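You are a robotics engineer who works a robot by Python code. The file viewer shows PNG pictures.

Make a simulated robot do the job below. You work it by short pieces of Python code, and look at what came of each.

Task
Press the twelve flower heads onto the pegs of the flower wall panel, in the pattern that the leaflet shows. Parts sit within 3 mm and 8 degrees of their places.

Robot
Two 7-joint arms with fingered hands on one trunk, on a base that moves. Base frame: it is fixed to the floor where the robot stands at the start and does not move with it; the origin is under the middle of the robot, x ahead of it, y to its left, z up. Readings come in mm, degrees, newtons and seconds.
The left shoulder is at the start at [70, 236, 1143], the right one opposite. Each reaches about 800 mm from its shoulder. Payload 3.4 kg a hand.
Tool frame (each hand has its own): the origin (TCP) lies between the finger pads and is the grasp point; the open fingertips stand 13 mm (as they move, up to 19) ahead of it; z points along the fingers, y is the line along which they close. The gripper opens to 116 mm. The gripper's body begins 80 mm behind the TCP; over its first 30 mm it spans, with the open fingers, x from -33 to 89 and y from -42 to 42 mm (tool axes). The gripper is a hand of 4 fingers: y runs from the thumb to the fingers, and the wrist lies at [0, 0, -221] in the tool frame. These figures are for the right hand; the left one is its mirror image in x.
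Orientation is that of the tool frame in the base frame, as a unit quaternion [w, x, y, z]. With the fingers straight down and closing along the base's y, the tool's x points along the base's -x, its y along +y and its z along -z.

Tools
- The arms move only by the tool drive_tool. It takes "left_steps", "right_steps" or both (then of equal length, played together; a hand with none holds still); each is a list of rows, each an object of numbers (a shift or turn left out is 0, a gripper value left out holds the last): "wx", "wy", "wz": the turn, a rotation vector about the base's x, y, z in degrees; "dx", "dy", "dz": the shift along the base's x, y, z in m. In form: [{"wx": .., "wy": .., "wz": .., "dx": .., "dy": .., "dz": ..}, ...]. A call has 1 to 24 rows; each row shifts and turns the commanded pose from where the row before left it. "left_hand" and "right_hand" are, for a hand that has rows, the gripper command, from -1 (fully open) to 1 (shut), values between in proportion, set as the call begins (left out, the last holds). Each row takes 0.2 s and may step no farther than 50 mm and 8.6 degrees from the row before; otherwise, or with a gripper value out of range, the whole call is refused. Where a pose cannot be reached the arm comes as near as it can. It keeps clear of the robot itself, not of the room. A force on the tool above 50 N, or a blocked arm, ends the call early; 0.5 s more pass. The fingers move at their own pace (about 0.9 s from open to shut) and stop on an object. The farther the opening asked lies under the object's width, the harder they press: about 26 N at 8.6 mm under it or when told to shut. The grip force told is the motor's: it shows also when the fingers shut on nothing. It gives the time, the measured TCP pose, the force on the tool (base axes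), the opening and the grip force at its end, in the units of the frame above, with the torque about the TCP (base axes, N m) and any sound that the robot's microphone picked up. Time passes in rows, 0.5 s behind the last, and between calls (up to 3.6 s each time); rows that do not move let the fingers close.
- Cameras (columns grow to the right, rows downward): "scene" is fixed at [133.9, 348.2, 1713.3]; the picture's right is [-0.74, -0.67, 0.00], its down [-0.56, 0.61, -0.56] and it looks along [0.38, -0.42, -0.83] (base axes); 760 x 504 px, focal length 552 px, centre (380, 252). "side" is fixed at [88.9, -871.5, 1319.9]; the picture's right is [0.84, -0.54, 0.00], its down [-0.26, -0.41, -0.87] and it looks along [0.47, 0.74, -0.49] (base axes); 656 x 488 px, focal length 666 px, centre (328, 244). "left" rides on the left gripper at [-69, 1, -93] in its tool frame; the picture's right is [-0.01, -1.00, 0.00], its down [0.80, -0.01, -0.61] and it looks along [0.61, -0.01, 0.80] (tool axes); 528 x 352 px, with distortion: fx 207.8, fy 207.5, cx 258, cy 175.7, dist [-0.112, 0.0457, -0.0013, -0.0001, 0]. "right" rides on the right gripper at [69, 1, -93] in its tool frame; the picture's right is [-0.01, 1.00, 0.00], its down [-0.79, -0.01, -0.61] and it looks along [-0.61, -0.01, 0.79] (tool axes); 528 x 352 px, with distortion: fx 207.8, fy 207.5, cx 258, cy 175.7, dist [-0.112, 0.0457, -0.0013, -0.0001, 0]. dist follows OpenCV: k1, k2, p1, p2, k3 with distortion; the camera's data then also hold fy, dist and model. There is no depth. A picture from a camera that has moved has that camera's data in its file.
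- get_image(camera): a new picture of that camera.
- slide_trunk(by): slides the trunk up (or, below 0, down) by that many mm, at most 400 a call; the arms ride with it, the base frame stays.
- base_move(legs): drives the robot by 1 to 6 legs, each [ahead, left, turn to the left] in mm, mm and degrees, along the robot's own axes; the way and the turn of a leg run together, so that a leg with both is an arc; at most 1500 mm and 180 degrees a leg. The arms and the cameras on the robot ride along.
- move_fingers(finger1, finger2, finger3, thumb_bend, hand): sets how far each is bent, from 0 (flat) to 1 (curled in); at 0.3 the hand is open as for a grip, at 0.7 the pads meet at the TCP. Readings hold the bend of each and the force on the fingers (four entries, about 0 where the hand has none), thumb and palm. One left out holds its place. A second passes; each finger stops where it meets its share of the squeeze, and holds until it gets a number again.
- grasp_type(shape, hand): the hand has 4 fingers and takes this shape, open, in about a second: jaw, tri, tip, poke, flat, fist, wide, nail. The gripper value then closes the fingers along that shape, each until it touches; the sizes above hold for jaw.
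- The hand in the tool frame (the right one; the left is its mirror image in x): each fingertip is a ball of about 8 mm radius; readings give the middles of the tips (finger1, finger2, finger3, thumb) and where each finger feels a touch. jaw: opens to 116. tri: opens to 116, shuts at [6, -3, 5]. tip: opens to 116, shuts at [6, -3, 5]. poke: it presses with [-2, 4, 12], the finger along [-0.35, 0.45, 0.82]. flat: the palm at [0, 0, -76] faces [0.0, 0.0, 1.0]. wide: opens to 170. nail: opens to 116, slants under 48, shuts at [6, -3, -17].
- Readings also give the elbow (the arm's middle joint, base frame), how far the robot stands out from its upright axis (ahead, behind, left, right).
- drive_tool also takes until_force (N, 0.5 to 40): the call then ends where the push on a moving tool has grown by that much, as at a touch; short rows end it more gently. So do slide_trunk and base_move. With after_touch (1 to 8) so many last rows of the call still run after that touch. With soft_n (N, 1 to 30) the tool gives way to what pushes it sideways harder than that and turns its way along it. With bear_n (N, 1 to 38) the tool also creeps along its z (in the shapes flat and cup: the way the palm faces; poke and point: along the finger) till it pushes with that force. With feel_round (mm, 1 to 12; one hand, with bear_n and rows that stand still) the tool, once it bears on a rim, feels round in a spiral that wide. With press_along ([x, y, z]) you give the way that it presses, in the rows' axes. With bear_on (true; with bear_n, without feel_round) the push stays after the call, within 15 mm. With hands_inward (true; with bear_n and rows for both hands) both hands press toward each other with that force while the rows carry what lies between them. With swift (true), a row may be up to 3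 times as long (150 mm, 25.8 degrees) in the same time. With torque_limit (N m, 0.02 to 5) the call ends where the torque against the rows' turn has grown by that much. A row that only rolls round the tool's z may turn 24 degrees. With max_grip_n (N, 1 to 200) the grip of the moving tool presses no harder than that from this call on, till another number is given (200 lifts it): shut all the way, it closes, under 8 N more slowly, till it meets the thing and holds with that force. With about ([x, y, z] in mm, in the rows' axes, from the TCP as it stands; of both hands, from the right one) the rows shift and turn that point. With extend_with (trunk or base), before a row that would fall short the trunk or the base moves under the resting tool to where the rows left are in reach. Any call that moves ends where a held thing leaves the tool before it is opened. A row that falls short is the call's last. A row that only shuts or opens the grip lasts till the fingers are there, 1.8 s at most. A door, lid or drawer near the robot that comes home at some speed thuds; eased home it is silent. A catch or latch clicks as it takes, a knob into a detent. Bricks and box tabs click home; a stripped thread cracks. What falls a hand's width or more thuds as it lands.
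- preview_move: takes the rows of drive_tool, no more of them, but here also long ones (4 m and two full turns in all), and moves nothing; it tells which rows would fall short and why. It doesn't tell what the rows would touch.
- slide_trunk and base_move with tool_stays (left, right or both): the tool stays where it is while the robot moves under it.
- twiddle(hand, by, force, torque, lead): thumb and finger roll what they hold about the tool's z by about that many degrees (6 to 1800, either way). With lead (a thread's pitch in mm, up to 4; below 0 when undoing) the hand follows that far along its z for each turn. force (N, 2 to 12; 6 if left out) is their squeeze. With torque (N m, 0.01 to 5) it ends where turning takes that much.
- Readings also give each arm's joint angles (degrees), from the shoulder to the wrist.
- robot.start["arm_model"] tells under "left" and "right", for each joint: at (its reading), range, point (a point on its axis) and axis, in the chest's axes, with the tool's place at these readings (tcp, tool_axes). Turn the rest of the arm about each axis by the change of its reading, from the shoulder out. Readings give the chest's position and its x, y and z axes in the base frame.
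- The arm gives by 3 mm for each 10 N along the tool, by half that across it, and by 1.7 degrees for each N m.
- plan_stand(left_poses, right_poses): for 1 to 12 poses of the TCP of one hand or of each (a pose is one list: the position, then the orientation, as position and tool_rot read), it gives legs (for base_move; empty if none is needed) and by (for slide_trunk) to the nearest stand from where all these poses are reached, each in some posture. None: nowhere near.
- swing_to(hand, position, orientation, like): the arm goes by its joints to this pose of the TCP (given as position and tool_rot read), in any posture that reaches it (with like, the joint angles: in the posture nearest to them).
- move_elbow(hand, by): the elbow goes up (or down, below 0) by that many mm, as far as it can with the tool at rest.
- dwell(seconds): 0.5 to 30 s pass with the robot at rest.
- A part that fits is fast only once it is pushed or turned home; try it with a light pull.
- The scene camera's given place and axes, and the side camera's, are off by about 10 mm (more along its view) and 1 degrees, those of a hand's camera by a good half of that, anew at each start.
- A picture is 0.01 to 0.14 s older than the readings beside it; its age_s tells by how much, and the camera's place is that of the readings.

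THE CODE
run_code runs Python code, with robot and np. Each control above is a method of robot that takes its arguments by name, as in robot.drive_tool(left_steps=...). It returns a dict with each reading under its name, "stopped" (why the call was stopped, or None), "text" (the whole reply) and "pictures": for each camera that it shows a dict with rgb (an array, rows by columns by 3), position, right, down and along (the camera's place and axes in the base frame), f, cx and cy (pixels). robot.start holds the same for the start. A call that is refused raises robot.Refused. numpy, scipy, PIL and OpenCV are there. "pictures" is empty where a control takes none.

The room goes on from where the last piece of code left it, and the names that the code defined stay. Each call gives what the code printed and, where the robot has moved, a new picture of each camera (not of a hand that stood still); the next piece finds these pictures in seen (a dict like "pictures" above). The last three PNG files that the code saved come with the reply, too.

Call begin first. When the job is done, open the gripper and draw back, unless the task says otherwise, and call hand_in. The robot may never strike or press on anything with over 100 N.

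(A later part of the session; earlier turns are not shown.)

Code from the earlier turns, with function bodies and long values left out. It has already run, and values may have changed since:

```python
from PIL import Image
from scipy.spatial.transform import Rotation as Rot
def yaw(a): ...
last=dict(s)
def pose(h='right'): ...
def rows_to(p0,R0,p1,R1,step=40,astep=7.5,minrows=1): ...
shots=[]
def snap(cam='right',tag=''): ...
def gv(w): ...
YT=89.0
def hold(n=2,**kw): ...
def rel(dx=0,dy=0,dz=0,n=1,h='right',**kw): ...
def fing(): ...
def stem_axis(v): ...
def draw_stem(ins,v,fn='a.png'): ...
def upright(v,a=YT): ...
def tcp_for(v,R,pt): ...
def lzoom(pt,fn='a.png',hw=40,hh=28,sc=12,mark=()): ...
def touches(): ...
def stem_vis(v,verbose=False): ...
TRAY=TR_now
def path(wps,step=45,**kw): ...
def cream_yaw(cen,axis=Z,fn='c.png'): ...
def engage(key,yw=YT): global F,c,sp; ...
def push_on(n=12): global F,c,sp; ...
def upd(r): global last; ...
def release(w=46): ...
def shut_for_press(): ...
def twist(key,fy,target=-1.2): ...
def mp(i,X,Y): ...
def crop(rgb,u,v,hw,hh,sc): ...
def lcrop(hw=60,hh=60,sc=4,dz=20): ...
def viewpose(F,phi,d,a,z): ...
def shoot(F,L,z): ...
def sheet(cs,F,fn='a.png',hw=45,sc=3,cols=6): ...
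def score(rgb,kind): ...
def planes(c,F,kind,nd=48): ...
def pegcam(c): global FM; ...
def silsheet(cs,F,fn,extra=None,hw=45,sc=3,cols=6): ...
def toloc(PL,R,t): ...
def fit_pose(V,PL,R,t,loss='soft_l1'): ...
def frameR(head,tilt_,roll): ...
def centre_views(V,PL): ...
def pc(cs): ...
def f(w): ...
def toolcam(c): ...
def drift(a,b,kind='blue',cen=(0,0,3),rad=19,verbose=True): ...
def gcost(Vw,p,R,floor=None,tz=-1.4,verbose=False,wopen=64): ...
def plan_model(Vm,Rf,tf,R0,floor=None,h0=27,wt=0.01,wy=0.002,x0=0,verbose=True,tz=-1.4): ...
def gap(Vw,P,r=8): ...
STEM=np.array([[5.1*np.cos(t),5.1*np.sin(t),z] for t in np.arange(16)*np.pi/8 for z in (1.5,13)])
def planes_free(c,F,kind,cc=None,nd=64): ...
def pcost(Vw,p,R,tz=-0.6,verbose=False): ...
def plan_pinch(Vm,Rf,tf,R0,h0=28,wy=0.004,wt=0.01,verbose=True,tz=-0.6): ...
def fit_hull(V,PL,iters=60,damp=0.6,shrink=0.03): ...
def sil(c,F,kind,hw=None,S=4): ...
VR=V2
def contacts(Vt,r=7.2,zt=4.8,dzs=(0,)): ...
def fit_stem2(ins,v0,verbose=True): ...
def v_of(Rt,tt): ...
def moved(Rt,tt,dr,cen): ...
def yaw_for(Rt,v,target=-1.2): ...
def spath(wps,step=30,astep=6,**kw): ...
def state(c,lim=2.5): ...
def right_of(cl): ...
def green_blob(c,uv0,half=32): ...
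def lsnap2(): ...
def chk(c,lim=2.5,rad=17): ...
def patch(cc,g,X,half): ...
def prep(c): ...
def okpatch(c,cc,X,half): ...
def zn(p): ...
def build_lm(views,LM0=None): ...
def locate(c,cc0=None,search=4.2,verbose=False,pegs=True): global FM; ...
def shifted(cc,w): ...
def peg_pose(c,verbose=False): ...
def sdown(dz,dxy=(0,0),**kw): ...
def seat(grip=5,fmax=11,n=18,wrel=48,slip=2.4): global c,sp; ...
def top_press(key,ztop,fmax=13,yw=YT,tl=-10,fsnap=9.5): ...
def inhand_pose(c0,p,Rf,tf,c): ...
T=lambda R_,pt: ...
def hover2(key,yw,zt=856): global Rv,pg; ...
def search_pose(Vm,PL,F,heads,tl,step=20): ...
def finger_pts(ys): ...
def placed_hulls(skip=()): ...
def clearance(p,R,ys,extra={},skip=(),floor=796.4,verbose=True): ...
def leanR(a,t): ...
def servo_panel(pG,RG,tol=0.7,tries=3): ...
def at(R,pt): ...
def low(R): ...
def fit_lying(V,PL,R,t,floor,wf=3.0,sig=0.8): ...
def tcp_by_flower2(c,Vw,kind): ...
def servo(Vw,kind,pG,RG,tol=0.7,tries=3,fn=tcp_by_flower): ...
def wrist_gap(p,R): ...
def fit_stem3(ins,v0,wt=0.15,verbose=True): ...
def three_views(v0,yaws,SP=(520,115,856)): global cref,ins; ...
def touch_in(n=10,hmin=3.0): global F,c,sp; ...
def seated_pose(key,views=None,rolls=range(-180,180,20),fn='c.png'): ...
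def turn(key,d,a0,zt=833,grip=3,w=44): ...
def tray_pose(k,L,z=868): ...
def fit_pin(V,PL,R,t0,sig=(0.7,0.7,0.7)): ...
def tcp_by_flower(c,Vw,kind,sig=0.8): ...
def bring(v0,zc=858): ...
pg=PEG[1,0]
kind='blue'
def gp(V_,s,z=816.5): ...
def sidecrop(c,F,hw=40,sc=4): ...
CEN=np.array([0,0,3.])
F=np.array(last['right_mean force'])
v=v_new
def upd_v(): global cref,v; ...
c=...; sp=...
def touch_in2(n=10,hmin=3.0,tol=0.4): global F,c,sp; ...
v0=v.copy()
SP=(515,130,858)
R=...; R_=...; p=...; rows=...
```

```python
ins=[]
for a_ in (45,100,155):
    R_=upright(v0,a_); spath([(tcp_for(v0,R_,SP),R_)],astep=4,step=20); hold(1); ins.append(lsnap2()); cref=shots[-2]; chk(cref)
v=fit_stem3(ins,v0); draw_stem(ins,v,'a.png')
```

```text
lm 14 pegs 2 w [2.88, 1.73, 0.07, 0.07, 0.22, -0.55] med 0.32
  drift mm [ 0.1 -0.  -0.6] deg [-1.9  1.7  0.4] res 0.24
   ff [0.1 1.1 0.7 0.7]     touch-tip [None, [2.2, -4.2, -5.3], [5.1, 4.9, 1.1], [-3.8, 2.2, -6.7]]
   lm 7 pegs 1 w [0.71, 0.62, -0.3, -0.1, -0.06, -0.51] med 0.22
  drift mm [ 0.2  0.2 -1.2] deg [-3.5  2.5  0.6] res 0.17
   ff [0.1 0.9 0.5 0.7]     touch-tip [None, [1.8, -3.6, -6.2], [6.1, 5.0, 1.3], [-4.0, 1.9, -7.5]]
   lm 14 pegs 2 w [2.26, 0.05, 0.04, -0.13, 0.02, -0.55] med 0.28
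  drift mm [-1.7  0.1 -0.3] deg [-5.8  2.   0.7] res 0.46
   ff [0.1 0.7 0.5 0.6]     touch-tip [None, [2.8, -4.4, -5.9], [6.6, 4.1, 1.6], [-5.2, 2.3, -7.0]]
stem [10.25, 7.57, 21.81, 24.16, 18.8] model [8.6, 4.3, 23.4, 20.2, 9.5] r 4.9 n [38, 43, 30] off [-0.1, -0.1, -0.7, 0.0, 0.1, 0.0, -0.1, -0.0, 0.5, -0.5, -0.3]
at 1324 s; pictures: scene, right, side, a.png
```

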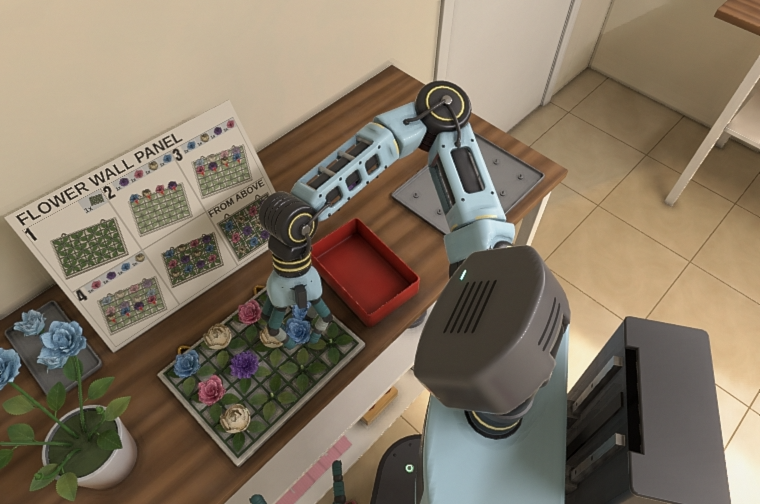

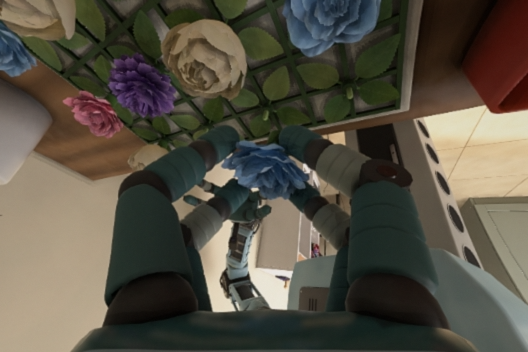

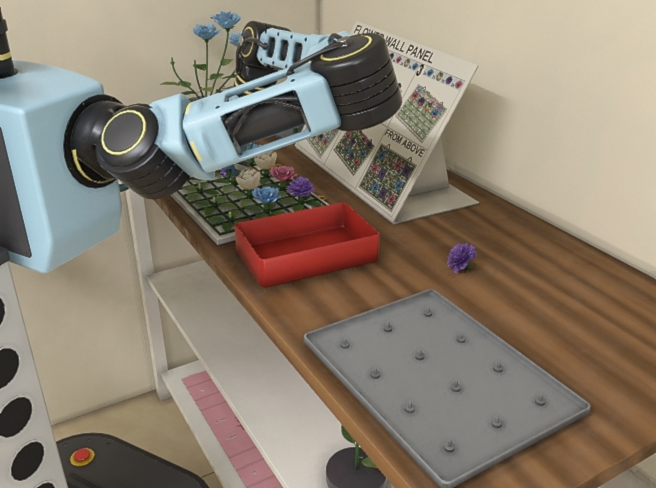

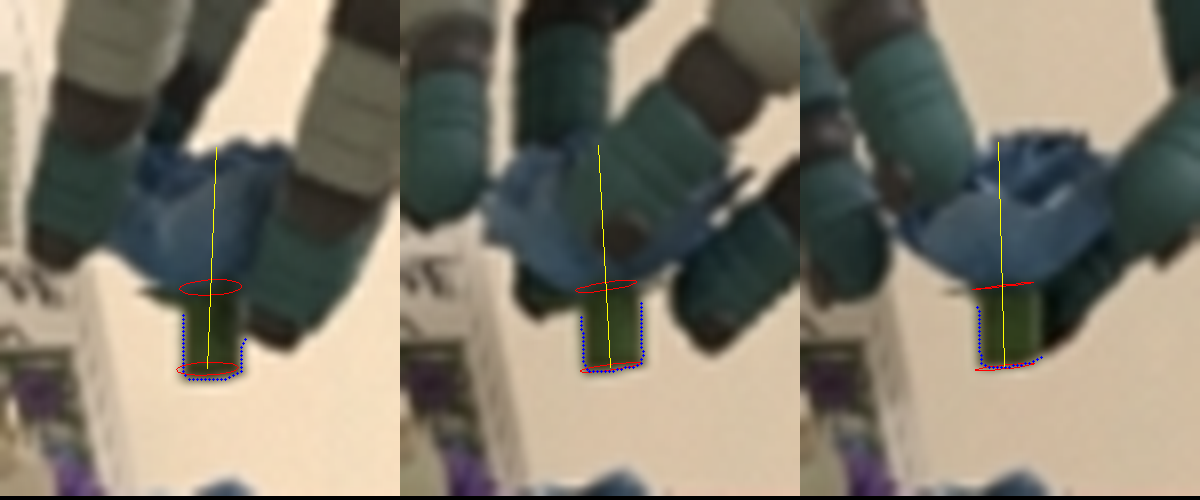

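```python
cg=cref
TS=np.array([600,-205.])
wps=[(tcp_for(v,upright(v,140),[545,40,856]),upright(v,140)),(tcp_for(v,upright(v,120),[585,-100,852]),upright(v,120)),(tcp_for(v,upright(v,100),[TS[0],TS[1],845]),upright(v,100)),(tcp_for(v,upright(v,100),[TS[0],TS[1],797]),upright(v,100))]
p,R=pose(); rows=[]
for q_,R_ in wps: rows+=rows_to(p,R,q_,R_,60,20); p,R=q_,R_
txt=robot.preview_move(right_steps=rows)['text']; print(txt[:400])
if 'every row' in txt:
    spath(wps,step=25,astep=4); upd_v(); touches(); print(last['right_finger forces'],last['right_joint angles'],last['right_elbow'])
    p,R=pose(); print(p+R.apply(v[:3]),R.apply(stem_axis(v)).round(3))
    sidecrop(snap('side'),np.r_[TS,810],hw=50,sc=8).save('a.png')
```

```text
every row is in reach
right fingertips at the last pose, as now bent (base frame): [[591.0, -222.0, 808.0], [577.0, -188.0, 821.0], [614.0, -184.0, 832.0], [625.0, -218.0, 818.0]]
  drift mm [ 0.7 -0.4 -1.8] deg [-2.8  3.   1.2] res 0.26
v [11.8  8.3 19.1 27.2 22.6]
     touch-tip [None, [1.4, -3.9, -7.9], None, [-4.1, 2.1, -8.8]]
[0.0, 0.5, 0.2, 0.0, 0.6, 0.0] [-47.0, 37.0, 75.6, 126.4, -88.3, 99.4, 10.1] [280.4, -331.3, 872.9]
[ 597.6 -207.5  799.9] [-0.  -0.1 -1. ]
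at 1328 s; pictures: scene, right, side, a.png
```

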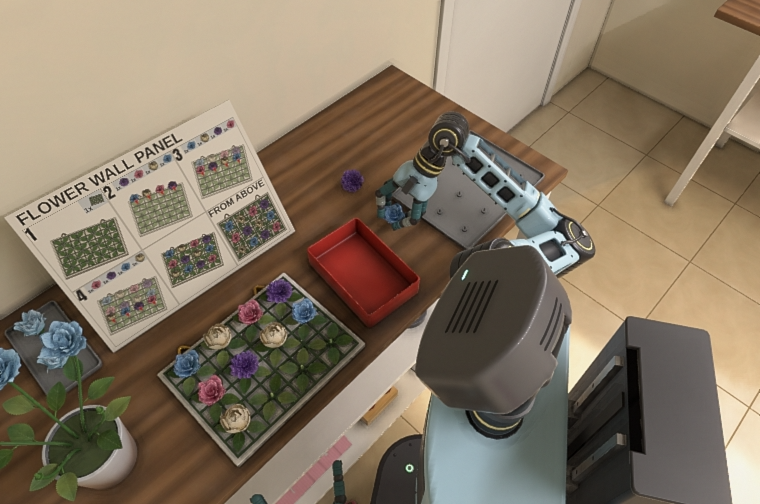

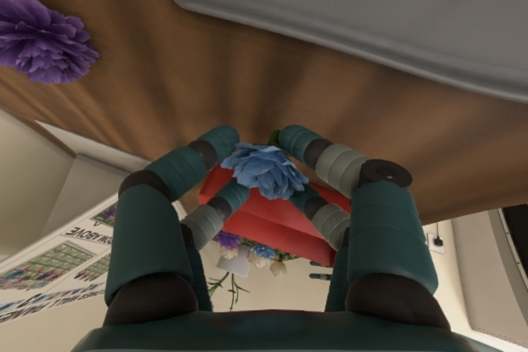

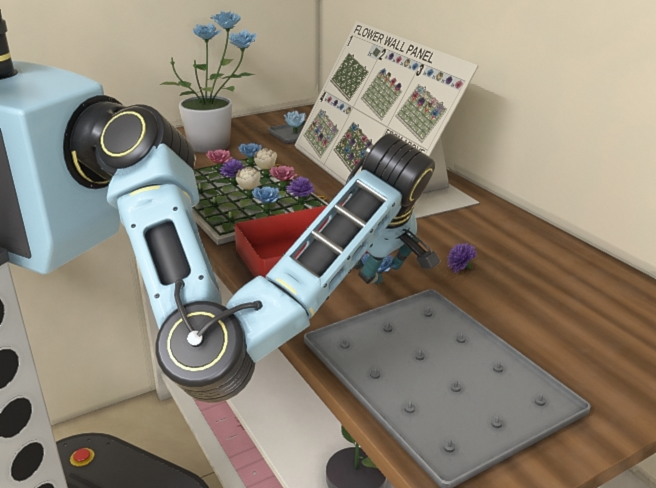

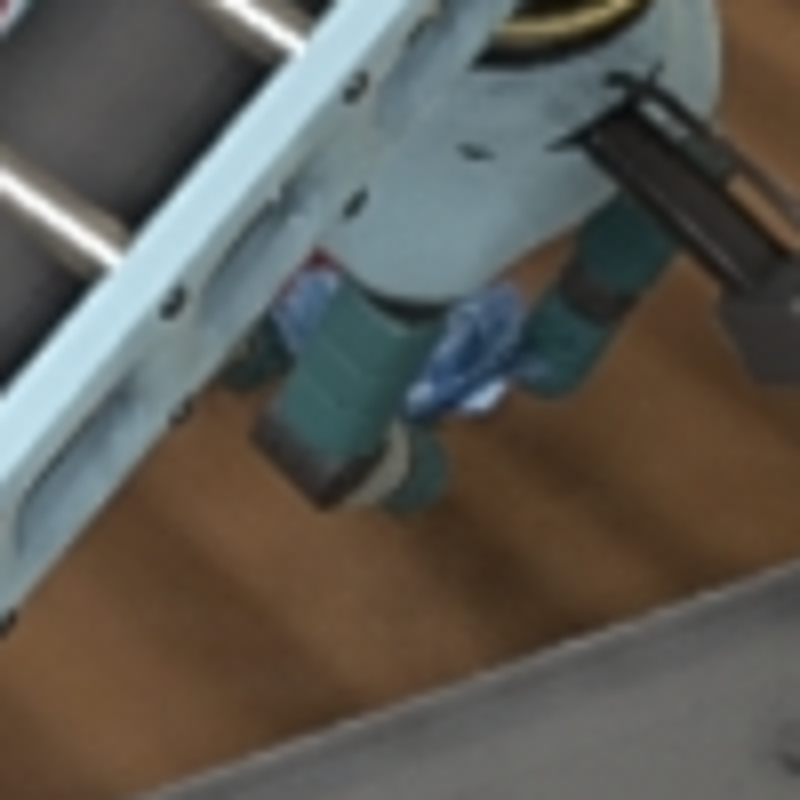

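```python
def low_state():
    p,R=pose(); tp_=R.apply(np.array(last['right_fingertips']))+p
    return (p+R.apply(v[:3]))[2], tp_[:,2].min()-8
print(low_state())
rel(0,0,-(min(low_state())-786),n=5); hold(1); upd_v(); print(low_state())
for it in range(8):
    upd(robot.drive_tool(right_steps=[dict(dz=-0.0012),{},{}])); F=np.array(last['right_mean force']); c=snap(); dr=drift(cref,c,cen=CEN,rad=17,verbose=False)
    print(np.round(low_state(),1),F,dr.round(1),np.array(last['right_finger forces'])[[0,1,2,4]])
    if F[2]>0.9 or np.linalg.norm(dr[:3])>1.0: break
touches(); c=snap(); Image.fromarray(c['rgb'][90:220,190:340]).resize((900,780),Image.BICUBIC).save('b.png')
```

```text
(np.float64(799.9098772375272), np.float64(800.7793239658484))
  drift mm [ 0.1  0.  -0.1] deg [-0.2  0.3  0. ] res 0.05
v [12.   8.4 18.8 27.6 22.9]
(np.float64(783.8291229529782), np.float64(784.5793239658484))
[785.  785.8] [-0.1  0.1  0.3] [-0.  -0.   0.   0.1 -0.   0. ] [0.  0.5 0.2 0.5]
[783.  783.8] [-0.   0.3 -0.1] [-0. -0.  0.  0. -0.  0.] [0.  0.6 0.1 0.4]
[781.9 782.7] [-0.8  0.1  1. ] [-0. -0.  0. -0. -0.  0.] [1.3 0.5 0.2 0.5]
     touch-tip [[4.0, 0.8, 9.5], [1.9, -4.6, -8.2], None, [-5.5, 1.5, -8.9]]
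at 1333 s; pictures: scene, right, side, b.png
```

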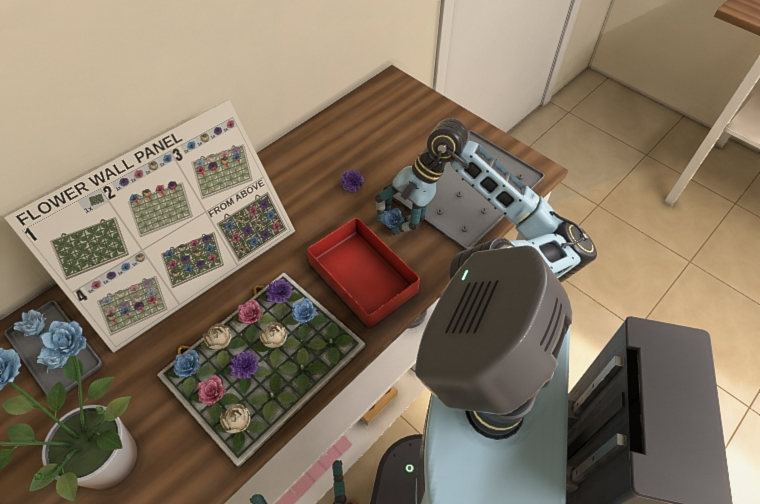

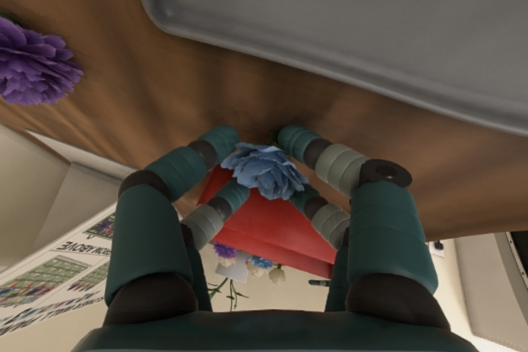

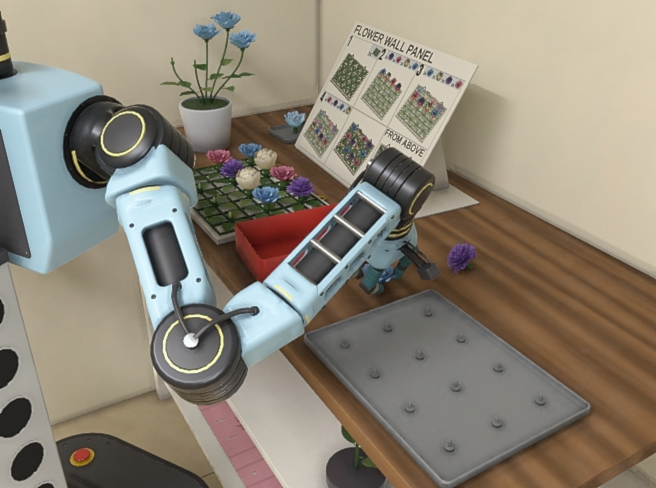

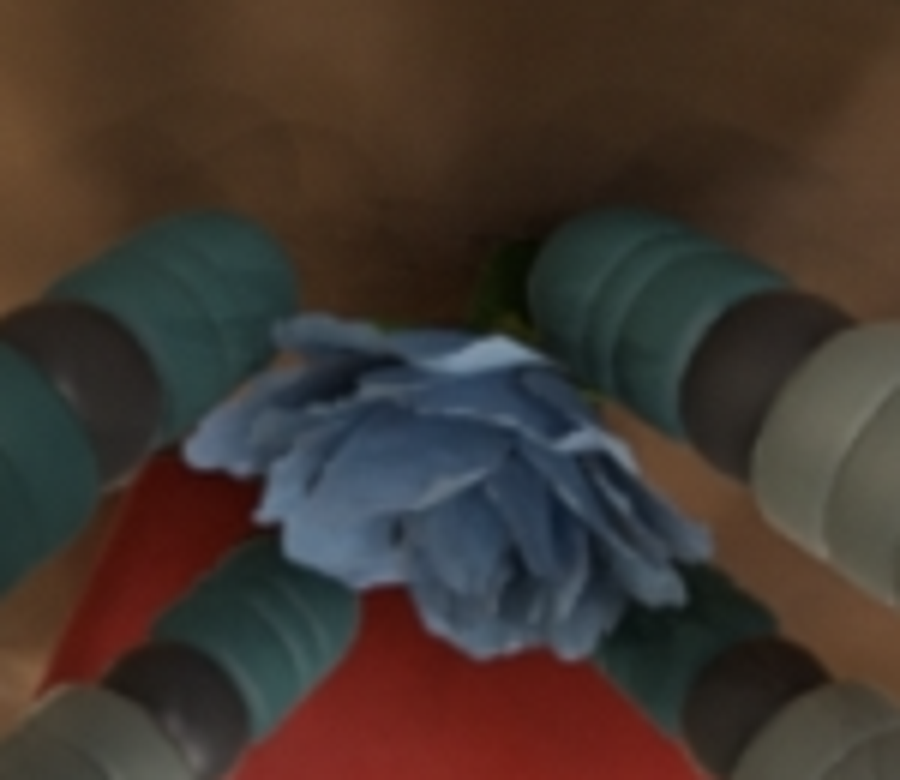

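```python
b=last['right_bend']; print(b)
bl=list(b.values()) if isinstance(b,dict) else b
ims=[]
def rcrop(): 
    c=snap(); return Image.fromarray(c['rgb'][90:220,190:340]).resize((600,520),Image.BICUBIC)
for d in (0.015,0.04):
    upd(robot.move_fingers(finger2=bl[1]-d,finger3=bl[2]-d,thumb_bend=bl[-1]-d,hand='right')); fing(); touches(); ims.append(rcrop())
W=Image.new('RGB',(1200,520)); W.paste(ims[0],(0,0)); W.paste(ims[1],(600,0)); W.save('b.png')
```

```text
[0.65, 0.62, 0.64, 0.6]
w 23.9 g 0.7 ff [1.2, 0.1, 0.1, 0.0, 0.0, 0.0] tips [[19.1, 15.0, 3.3], [-19.4, 21.7, 3.7], [-18.4, -19.1, 4.8], [19.3, -24.3, 3.9]] F [-1.1, 0.7, 1.1] T [-0.02, 0.0, -0.02]
     touch-tip [[3.4, 1.4, 10.2], None, None, None]
w 28.2 g 0.2 ff [1.3, 0.1, 0.1, 0.1, 0.0, 0.1] tips [[19.1, 15.0, 3.3], [-19.0, 26.2, 4.1], [-19.4, -22.5, 4.6], [19.4, -28.1, 5.4]] F [-1.0, -0.3, 1.6] T [-0.03, 0.01, -0.03]
     touch-tip [[3.7, 0.6, 9.3], None, None, None]
at 1335 s; pictures: scene, side, b.png
```

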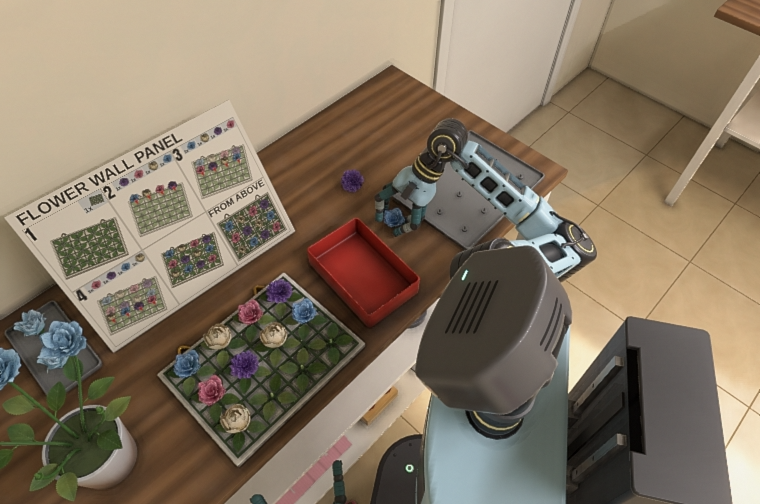

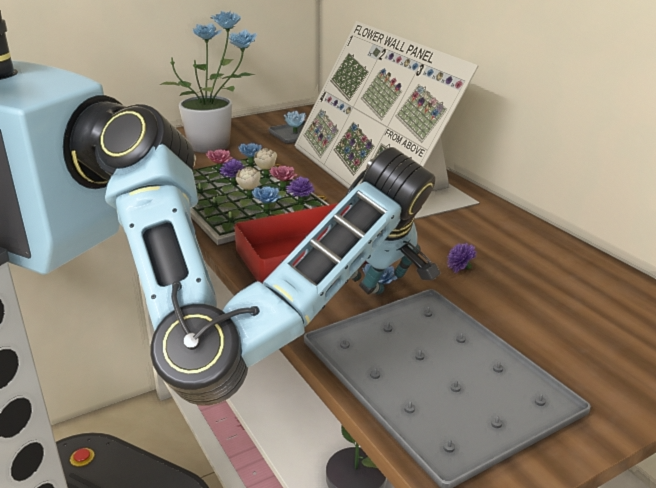

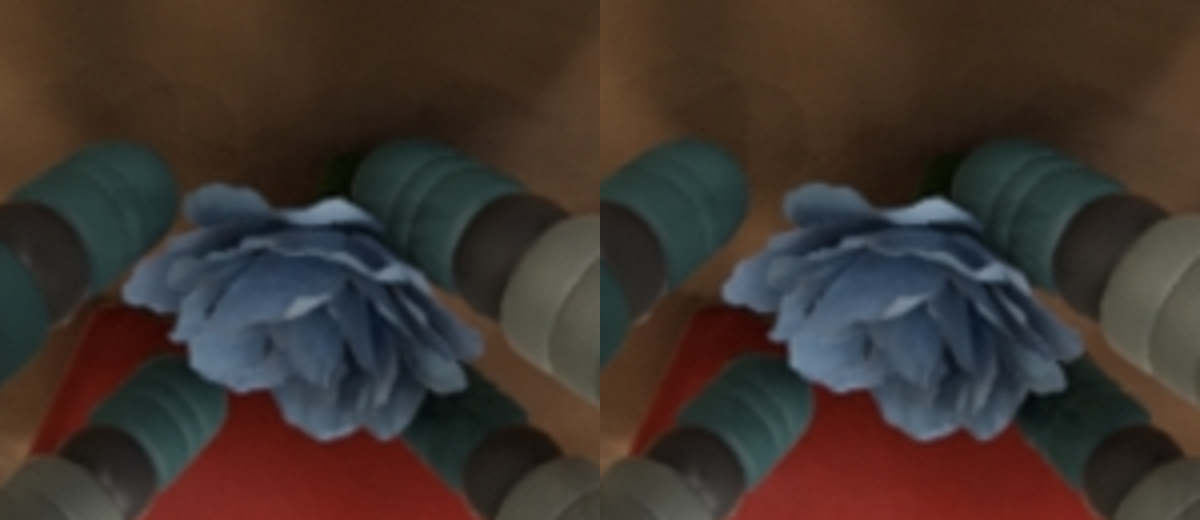

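```python
upd(robot.move_fingers(finger2=0.42,finger3=0.42,thumb_bend=0.42,hand='right')); fing()
rel(0,0,1.5); rel(-9,-11,1,n=3); ims=[rcrop()]
rel(-2,-2,8,n=2); upd(robot.move_fingers(finger1=0.5,hand='right')); fing(); touches(); ims.append(rcrop())
p,R=pose(); print(R.apply(np.array(last['right_fingertips']))+p)
W=Image.new('RGB',(1200,520)); W.paste(ims[0],(0,0)); W.paste(ims[1],(600,0)); W.save('b.png')
```

```text
w 38.3 g 1.1 ff [1.1, 0.0, 0.0, 0.0, 0.0, 0.0] tips [[19.1, 15.0, 3.3], [-18.3, 32.2, 4.3], [-19.4, -28.3, 4.8], [18.4, -37.7, 5.1]] F [-0.5, -0.6, 1.9] T [-0.03, 0.02, 0.02]
w 51.6 g 0.1 ff [0.0, 0.1, 0.1, 0.0, 0.0, 0.1] tips [[18.4, 18.5, 4.3], [-18.8, 47.8, 4.8], [-18.9, -47.5, 5.5], [19.2, -47.6, 5.8]] F [-0.2, 0.4, 0.3] T [-0.03, -0.01, 0.0]
[[ 575.7 -234.2  799.3]
 [ 539.9 -203.7  804.9]
 [ 630.5 -193.7  832.5]
 [ 639.  -227.6  817.3]]
at 1341 s; pictures: scene, right, side, b.png
```

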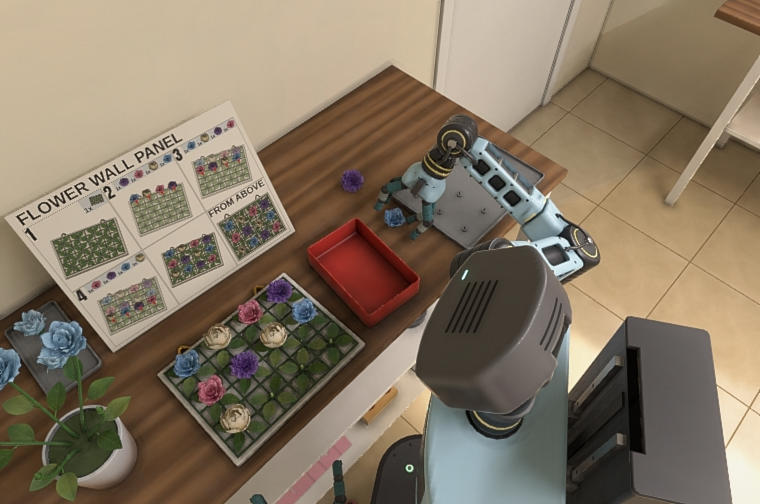

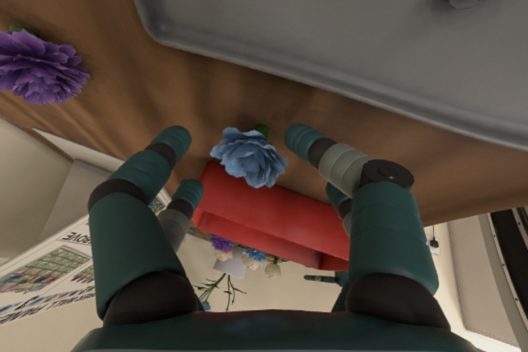

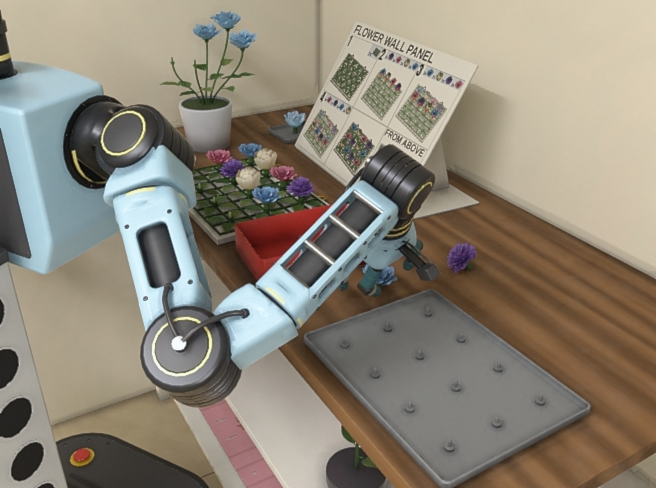

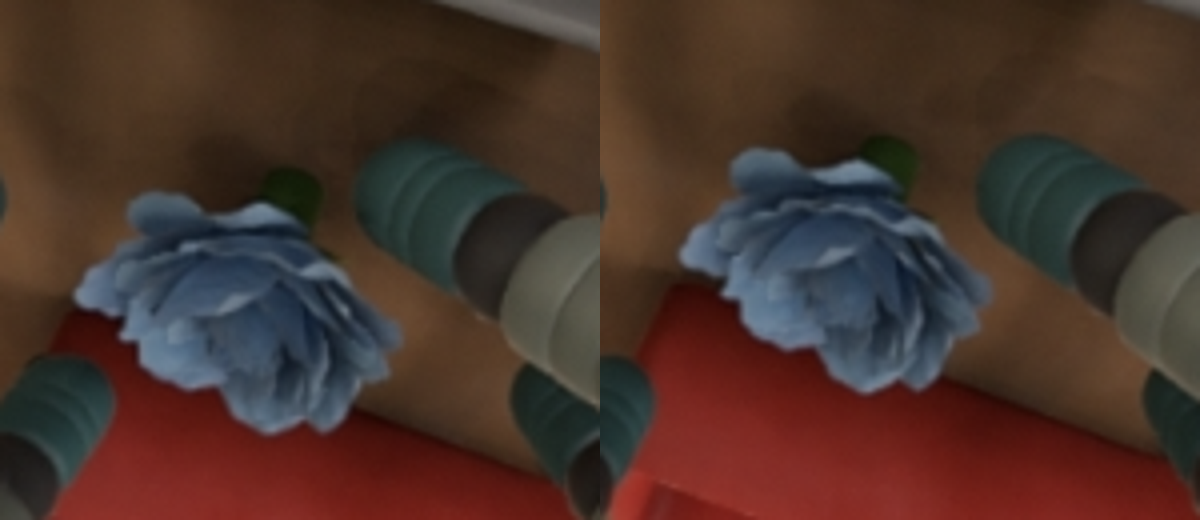

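```python
rel(-2,-3,4,n=2); upd(robot.move_fingers(finger1=0.42,hand='right')); upd(robot.move_fingers(finger1=0.42,hand='right')); fing()
rel(0,-6,55,n=4)
path([([595,-240,885],yaw(YT))],step=20); hold(2,right_hand=-1,max_grip_n=5)
upd(robot.slide_trunk(by=1207-last['chest position'][2],tool_stays='both')); print(last['stopped'],last['chest position'],last['left_position'],last['left_elbow'],last['right_joint angles'],last['right_elbow'])
```

```text
w 67.8 g 0.0 ff [0.1, 0.0, 0.0, 0.0, 0.0, 0.0] tips [[19.4, 34.9, 5.3], [-18.8, 47.8, 4.8], [-18.9, -47.5, 5.5], [19.2, -47.6, 5.8]] F [0.1, -0.3, -0.2] T [0.0, 0.0, 0.0]
None [132.9, 69.2, 1207.1] [353.4, 288.8, 798.5] [-18.9, 455.2, 990.6] [-66.4, 53.4, 57.5, 121.3, -108.4, 86.4, 30.3] [319.5, -364.6, 1136.9]
at 1352 s; pictures: scene, right, side
```

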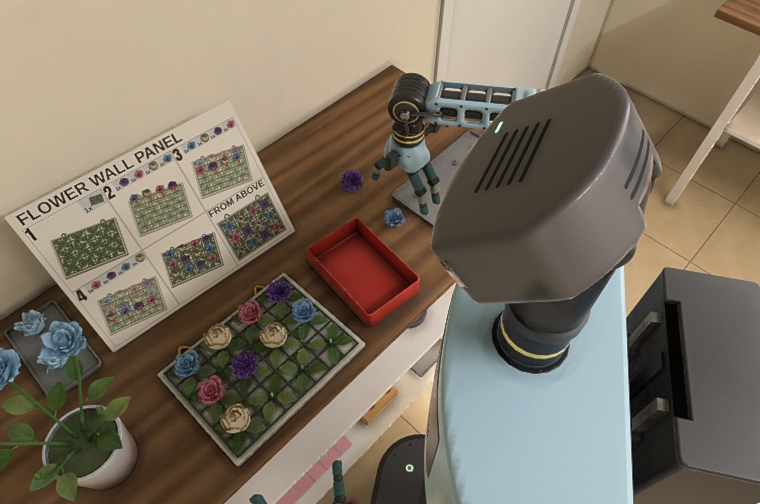

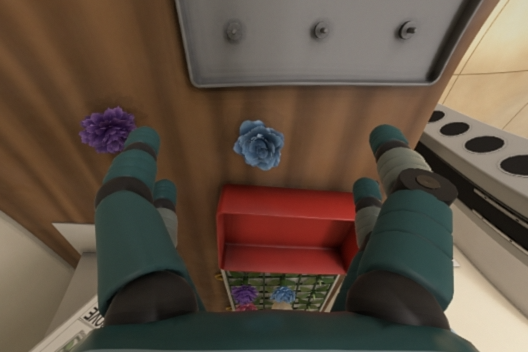

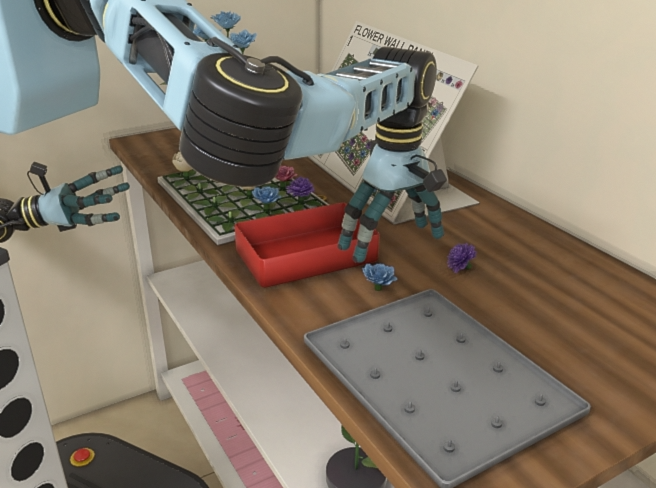

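```python
FT=np.array([598,-206,808.])
tv=shoot(FT,[(89,60,89),(140,110,130),(100,130,95),(55,60,55)],868)
PLt=[planes_free(c,FT,kind) for c in tv]; cands=[]
for roll in range(-60,61,20):
    cands.append(fit_pose(VR,PLt,Rot.from_euler('z',roll,degrees=True),np.array([598,-206,780.8])))
cands.sort(key=lambda x:x[2]); print([(round(c[2],2),c[0].as_euler('xyz',degrees=True).round(0).tolist(),c[1].round(1).tolist()) for c in cands[:4]])
Rf,tf=cands[0][:2]
Rf,tf,INF=fit_pin(VR,PLt,Rf,np.r_[tf[:2],780.8],sig=(3,3,0.7)); print(tf,last['right_joint angles'])
silsheet(tv,FT,'a.png',[(Rf.apply(VR)+tf,(255,0,0)),(Rf.apply(STEM)+tf,(255,255,255))],sc=4,cols=4)
```

```text
[(0.53, [-1.0, -0.0, -17.0], [599.0, -211.1, 777.6]), (0.53, [-1.0, -0.0, -17.0], [599.0, -211.1, 777.6]), (0.53, [-1.0, -0.0, -17.0], [599.0, -211.1, 777.6]), (0.53, [-1.0, -0.0, -17.0], [599.0, -211.1, 777.6])]
rms 0.24 infl -0.55 [  0.3   0.9 -15.8] [-0.3 -0.1 -0.8]
[ 598.8 -211.3  780. ] [-38.7, 43.7, 39.4, 122.6, -124.5, 100.6, 64.5]
at 1359 s; pictures: scene, right, side, a.png
```

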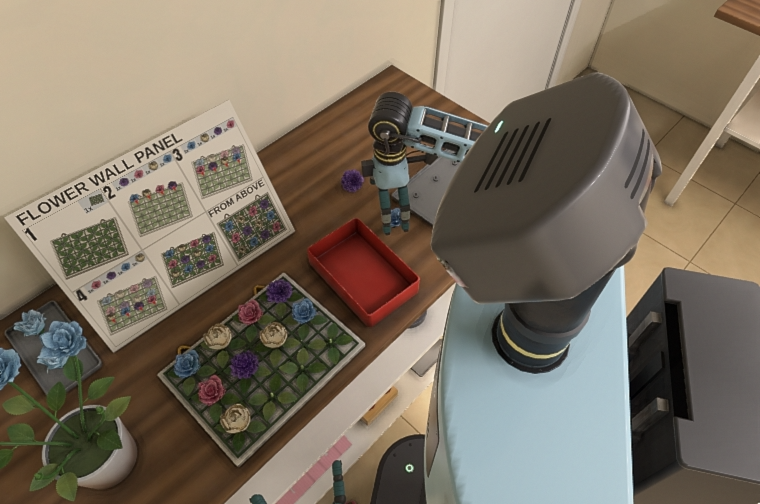

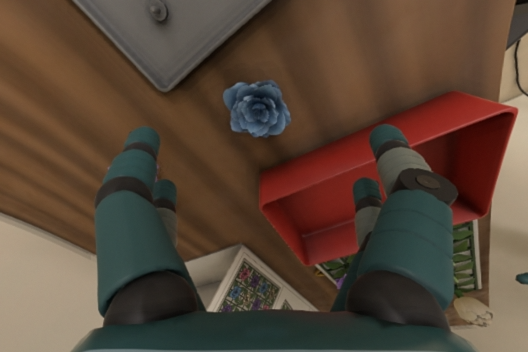

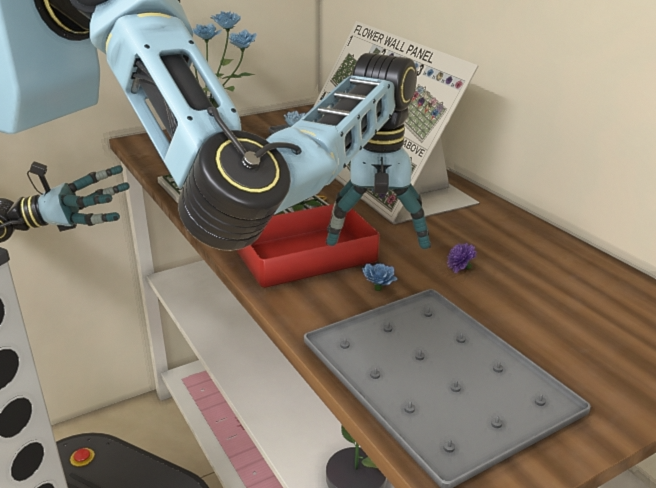

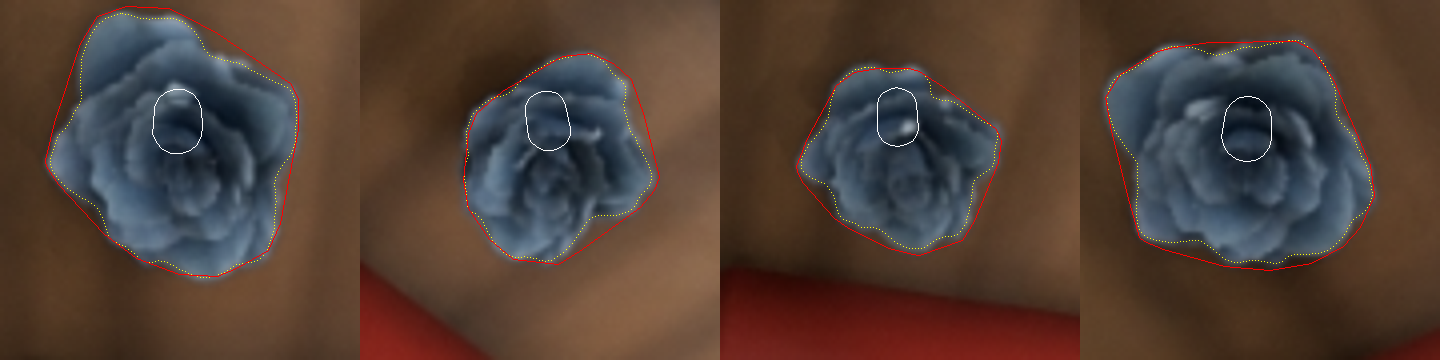

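```python
pG,RG,_=plan_model(VR,Rf,tf,Rf*yaw(90),h0=28,wy=0.05,wt=0.02,tz=-0.7); Vw=Rf.apply(VR)+tf
RG=RG*Rot.from_euler('y',-1.0,degrees=True); ax=RG.apply([0,0,1.]); pG=pG+ax*0.5
print(pG,RG.as_euler('ZYX',degrees=True))
path([(pG-ax*50+[0,0,5],RG),(pG-ax*28,RG)],step=20,right_hand=gv(60),max_grip_n=5); hold(2,max_grip_n=1.5)
c0,p=servo(Vw,kind,pG,RG,tries=4,tol=0.6,fn=tcp_by_flower); pcur=p.copy(); fing()
```

```text
y [ 22.3  28.5 -25.3 -27. ] 
 touch [[-5.1, -4.9, -1.1], [3.3, -6.3, -0.8], [4.9, 5.1, -1.2], [-3.0, 6.5, -0.5]] 
 z at 2 higher [0.9 0.3 0.6 1.3] 2 lower [-2.1 -2.4 -2.2 -2.1] floor gap 0 cost 1.2
 w [ 1.2  1.  -1.2 -1.5 -4.1  0.9] stem in tool [ 0.8 -1.5 34. ] [ 0.1 -0.1  1. ]
[ 598.3 -215.4  813.3] [-107.9    9.4  176. ]
  err [  1.    4.1 -28.9] corr [ 0.6  0.7  1.4 -0.4] fit 0.16 rot [-0.1  0.3 -0.3]
  err [-0.6  0.3 -0.6] corr [ 0.6  0.2  1.1 -0.3] fit 0.23 rot [-0.1  0.4 -0.3]
  err [-0.1 -0.2  0.2] corr [-0.1  1.   2.2 -0.2] fit 0.2 rot [-0.1  0.3 -0.2]
w 59.5 g 0.0 ff [0.0, 0.1, 0.0, 0.0, 0.0, 0.1] tips [[18.7, 38.7, 5.2], [-19.0, 37.9, 5.4], [-18.7, -37.3, 4.8], [19.1, -38.0, 5.4]] F [-0.2, -0.2, -0.4] T [-0.02, 0.02, 0.02]
at 1363 s; pictures: scene, right, side
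```

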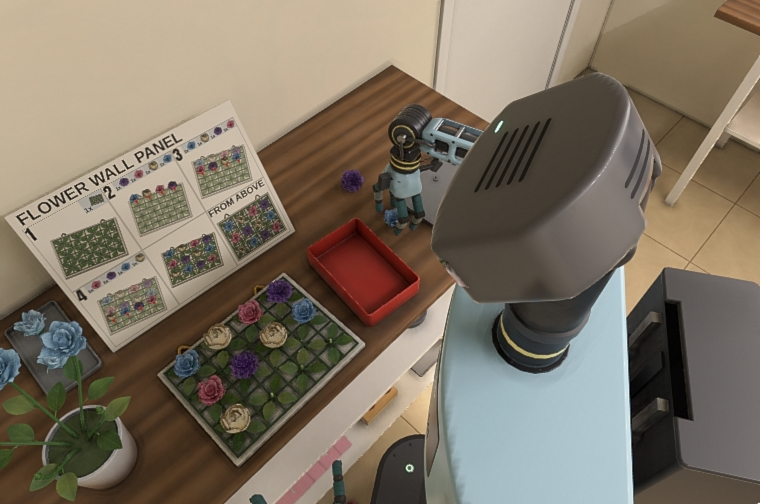

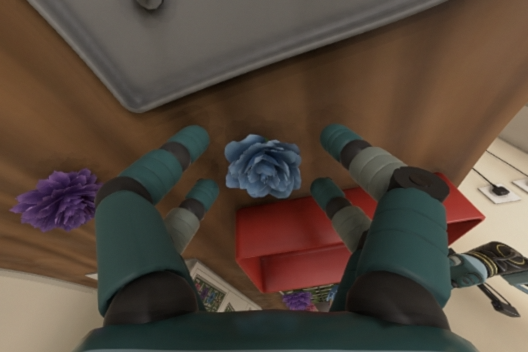

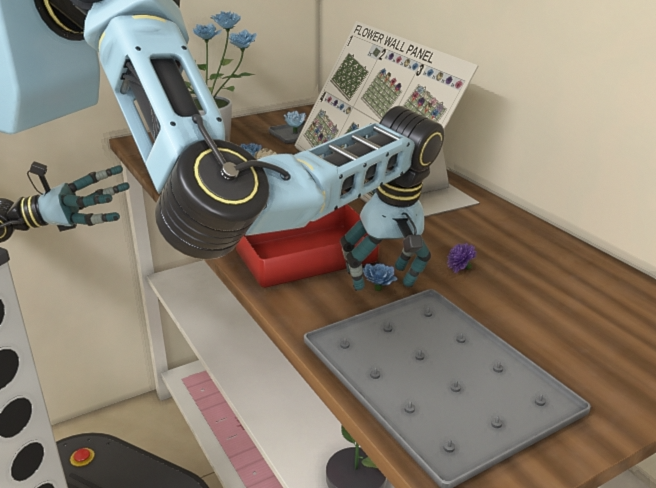

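```python
near=[i for i,s_ in enumerate(shots) if s_.get('cam')=='right' and np.linalg.norm(s_['tp']-[545.6,-516.3,821])<4]
print(near,[shots[i]['tp'].round(1).tolist() for i in near])
c0_old=shots[near[2]]
drift(c0_old,c0,cen=CEN)
W=Image.new('RGB',(1200,520))
for i,cc_ in enumerate((c0_old,c0)): W.paste(Image.fromarray(cc_['rgb'][100:230,190:340]).resize((600,520),Image.BICUBIC),(600*i,0))
W.save('b.png')
```

```text
[836, 837, 838, 839, 840, 841] [[545.8, -517.8, 821.6], [545.1, -515.1, 818.9], [545.3, -516.5, 820.6], [545.2, -516.5, 820.6], [545.3, -516.6, 820.7], [544.4, -517.0, 820.3]]
  drift mm [ 0.6  0.4 -0.9] deg [ 0.9 -1.4 -0.3] res 0.17
at 1363 s; pictures: b.png
```

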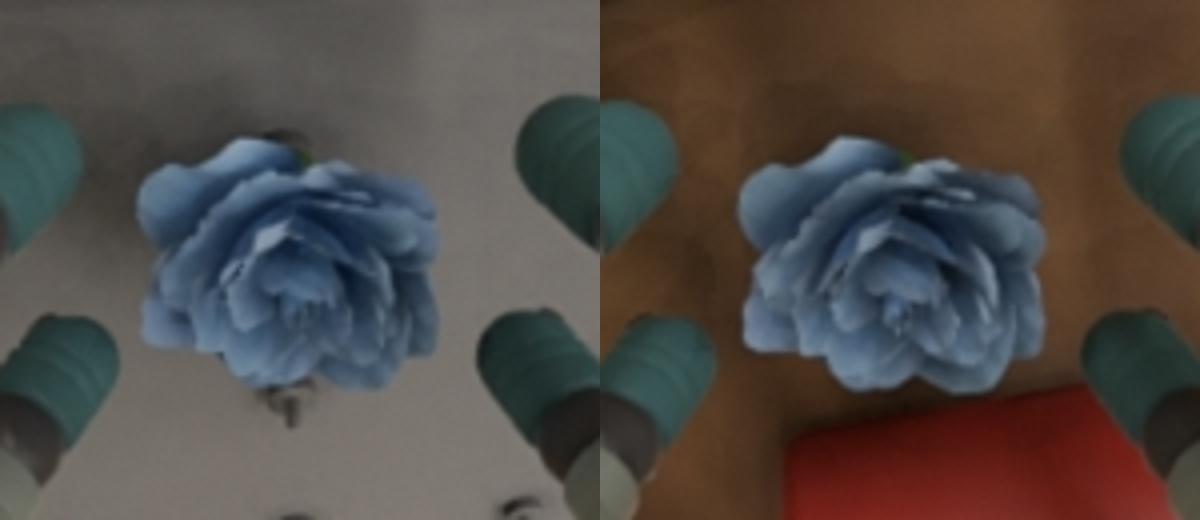

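```python
hold(1,right_hand=1,max_grip_n=1.5); hold(2); fing(); touches(); hold(1); touches(); cg=snap(); CEN=np.array([0,0,3.])
drift(c0,cg,cen=CEN); drift(c0_old,cg,cen=CEN)
```

```text
w 28.3 g 0.0 ff [0.1, 0.0, 0.0, 0.0, 0.1, 0.0] tips [[19.2, 5.9, 4.4], [-19.3, 26.8, 4.2], [-18.8, -21.6, 4.2], [19.2, -25.8, 5.1]] F [-1.3, -0.6, 0.5] T [-0.02, 0.03, -0.01]
  drift mm [ 5.7 -0.6 -6.1] deg [ 3.   8.2 -1.9] res 3.35
  drift mm [ 1.8 -0.1 -0.8] deg [3.2 5.6 1.1] res 2.86
at 1367 s; pictures: scene, right, side
```

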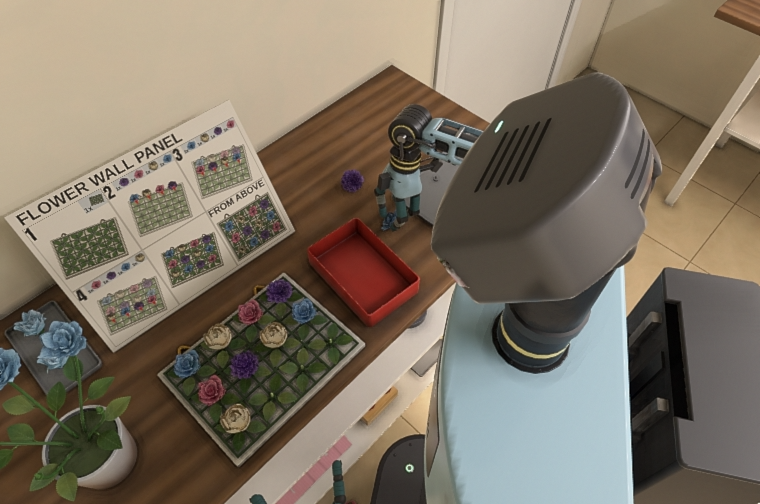

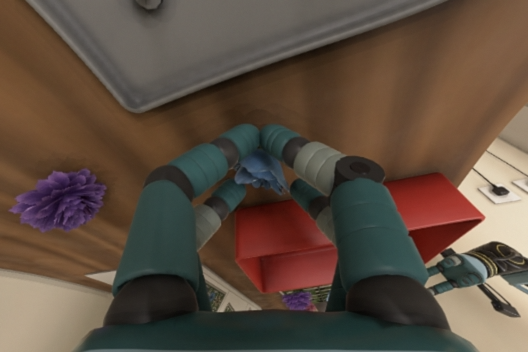

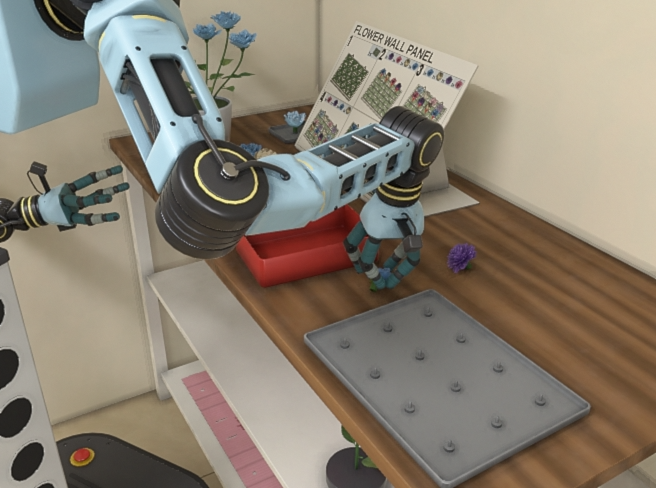

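```python
hold(2); fing(); touches(); c=snap()
W=Image.new('RGB',(1400,700)); W.paste(Image.fromarray(c['rgb'][100:240,190:340]).resize((700,700),Image.BICUBIC),(0,0)); W.paste(sidecrop(snap('side'),np.array([600,-205,800.]),hw=44,sc=8),(700,0)); W.save('b.png')
```

```text
w 5.1 g 1.2 ff [0.0, 0.9, 0.8, 0.1, 0.0, 0.0] tips [[19.4, 5.2, 5.4], [-18.4, 22.4, 3.7], [-19.4, -16.0, 3.6], [19.2, -8.3, 4.7]] F [0.1, 0.0, 0.9] T [-0.03, -0.01, -0.01]
     touch-tip [None, [1.5, -7.5, 1.2], [6.7, 3.9, 3.4], None]
at 1368 s; pictures: scene, right, side, b.png
```

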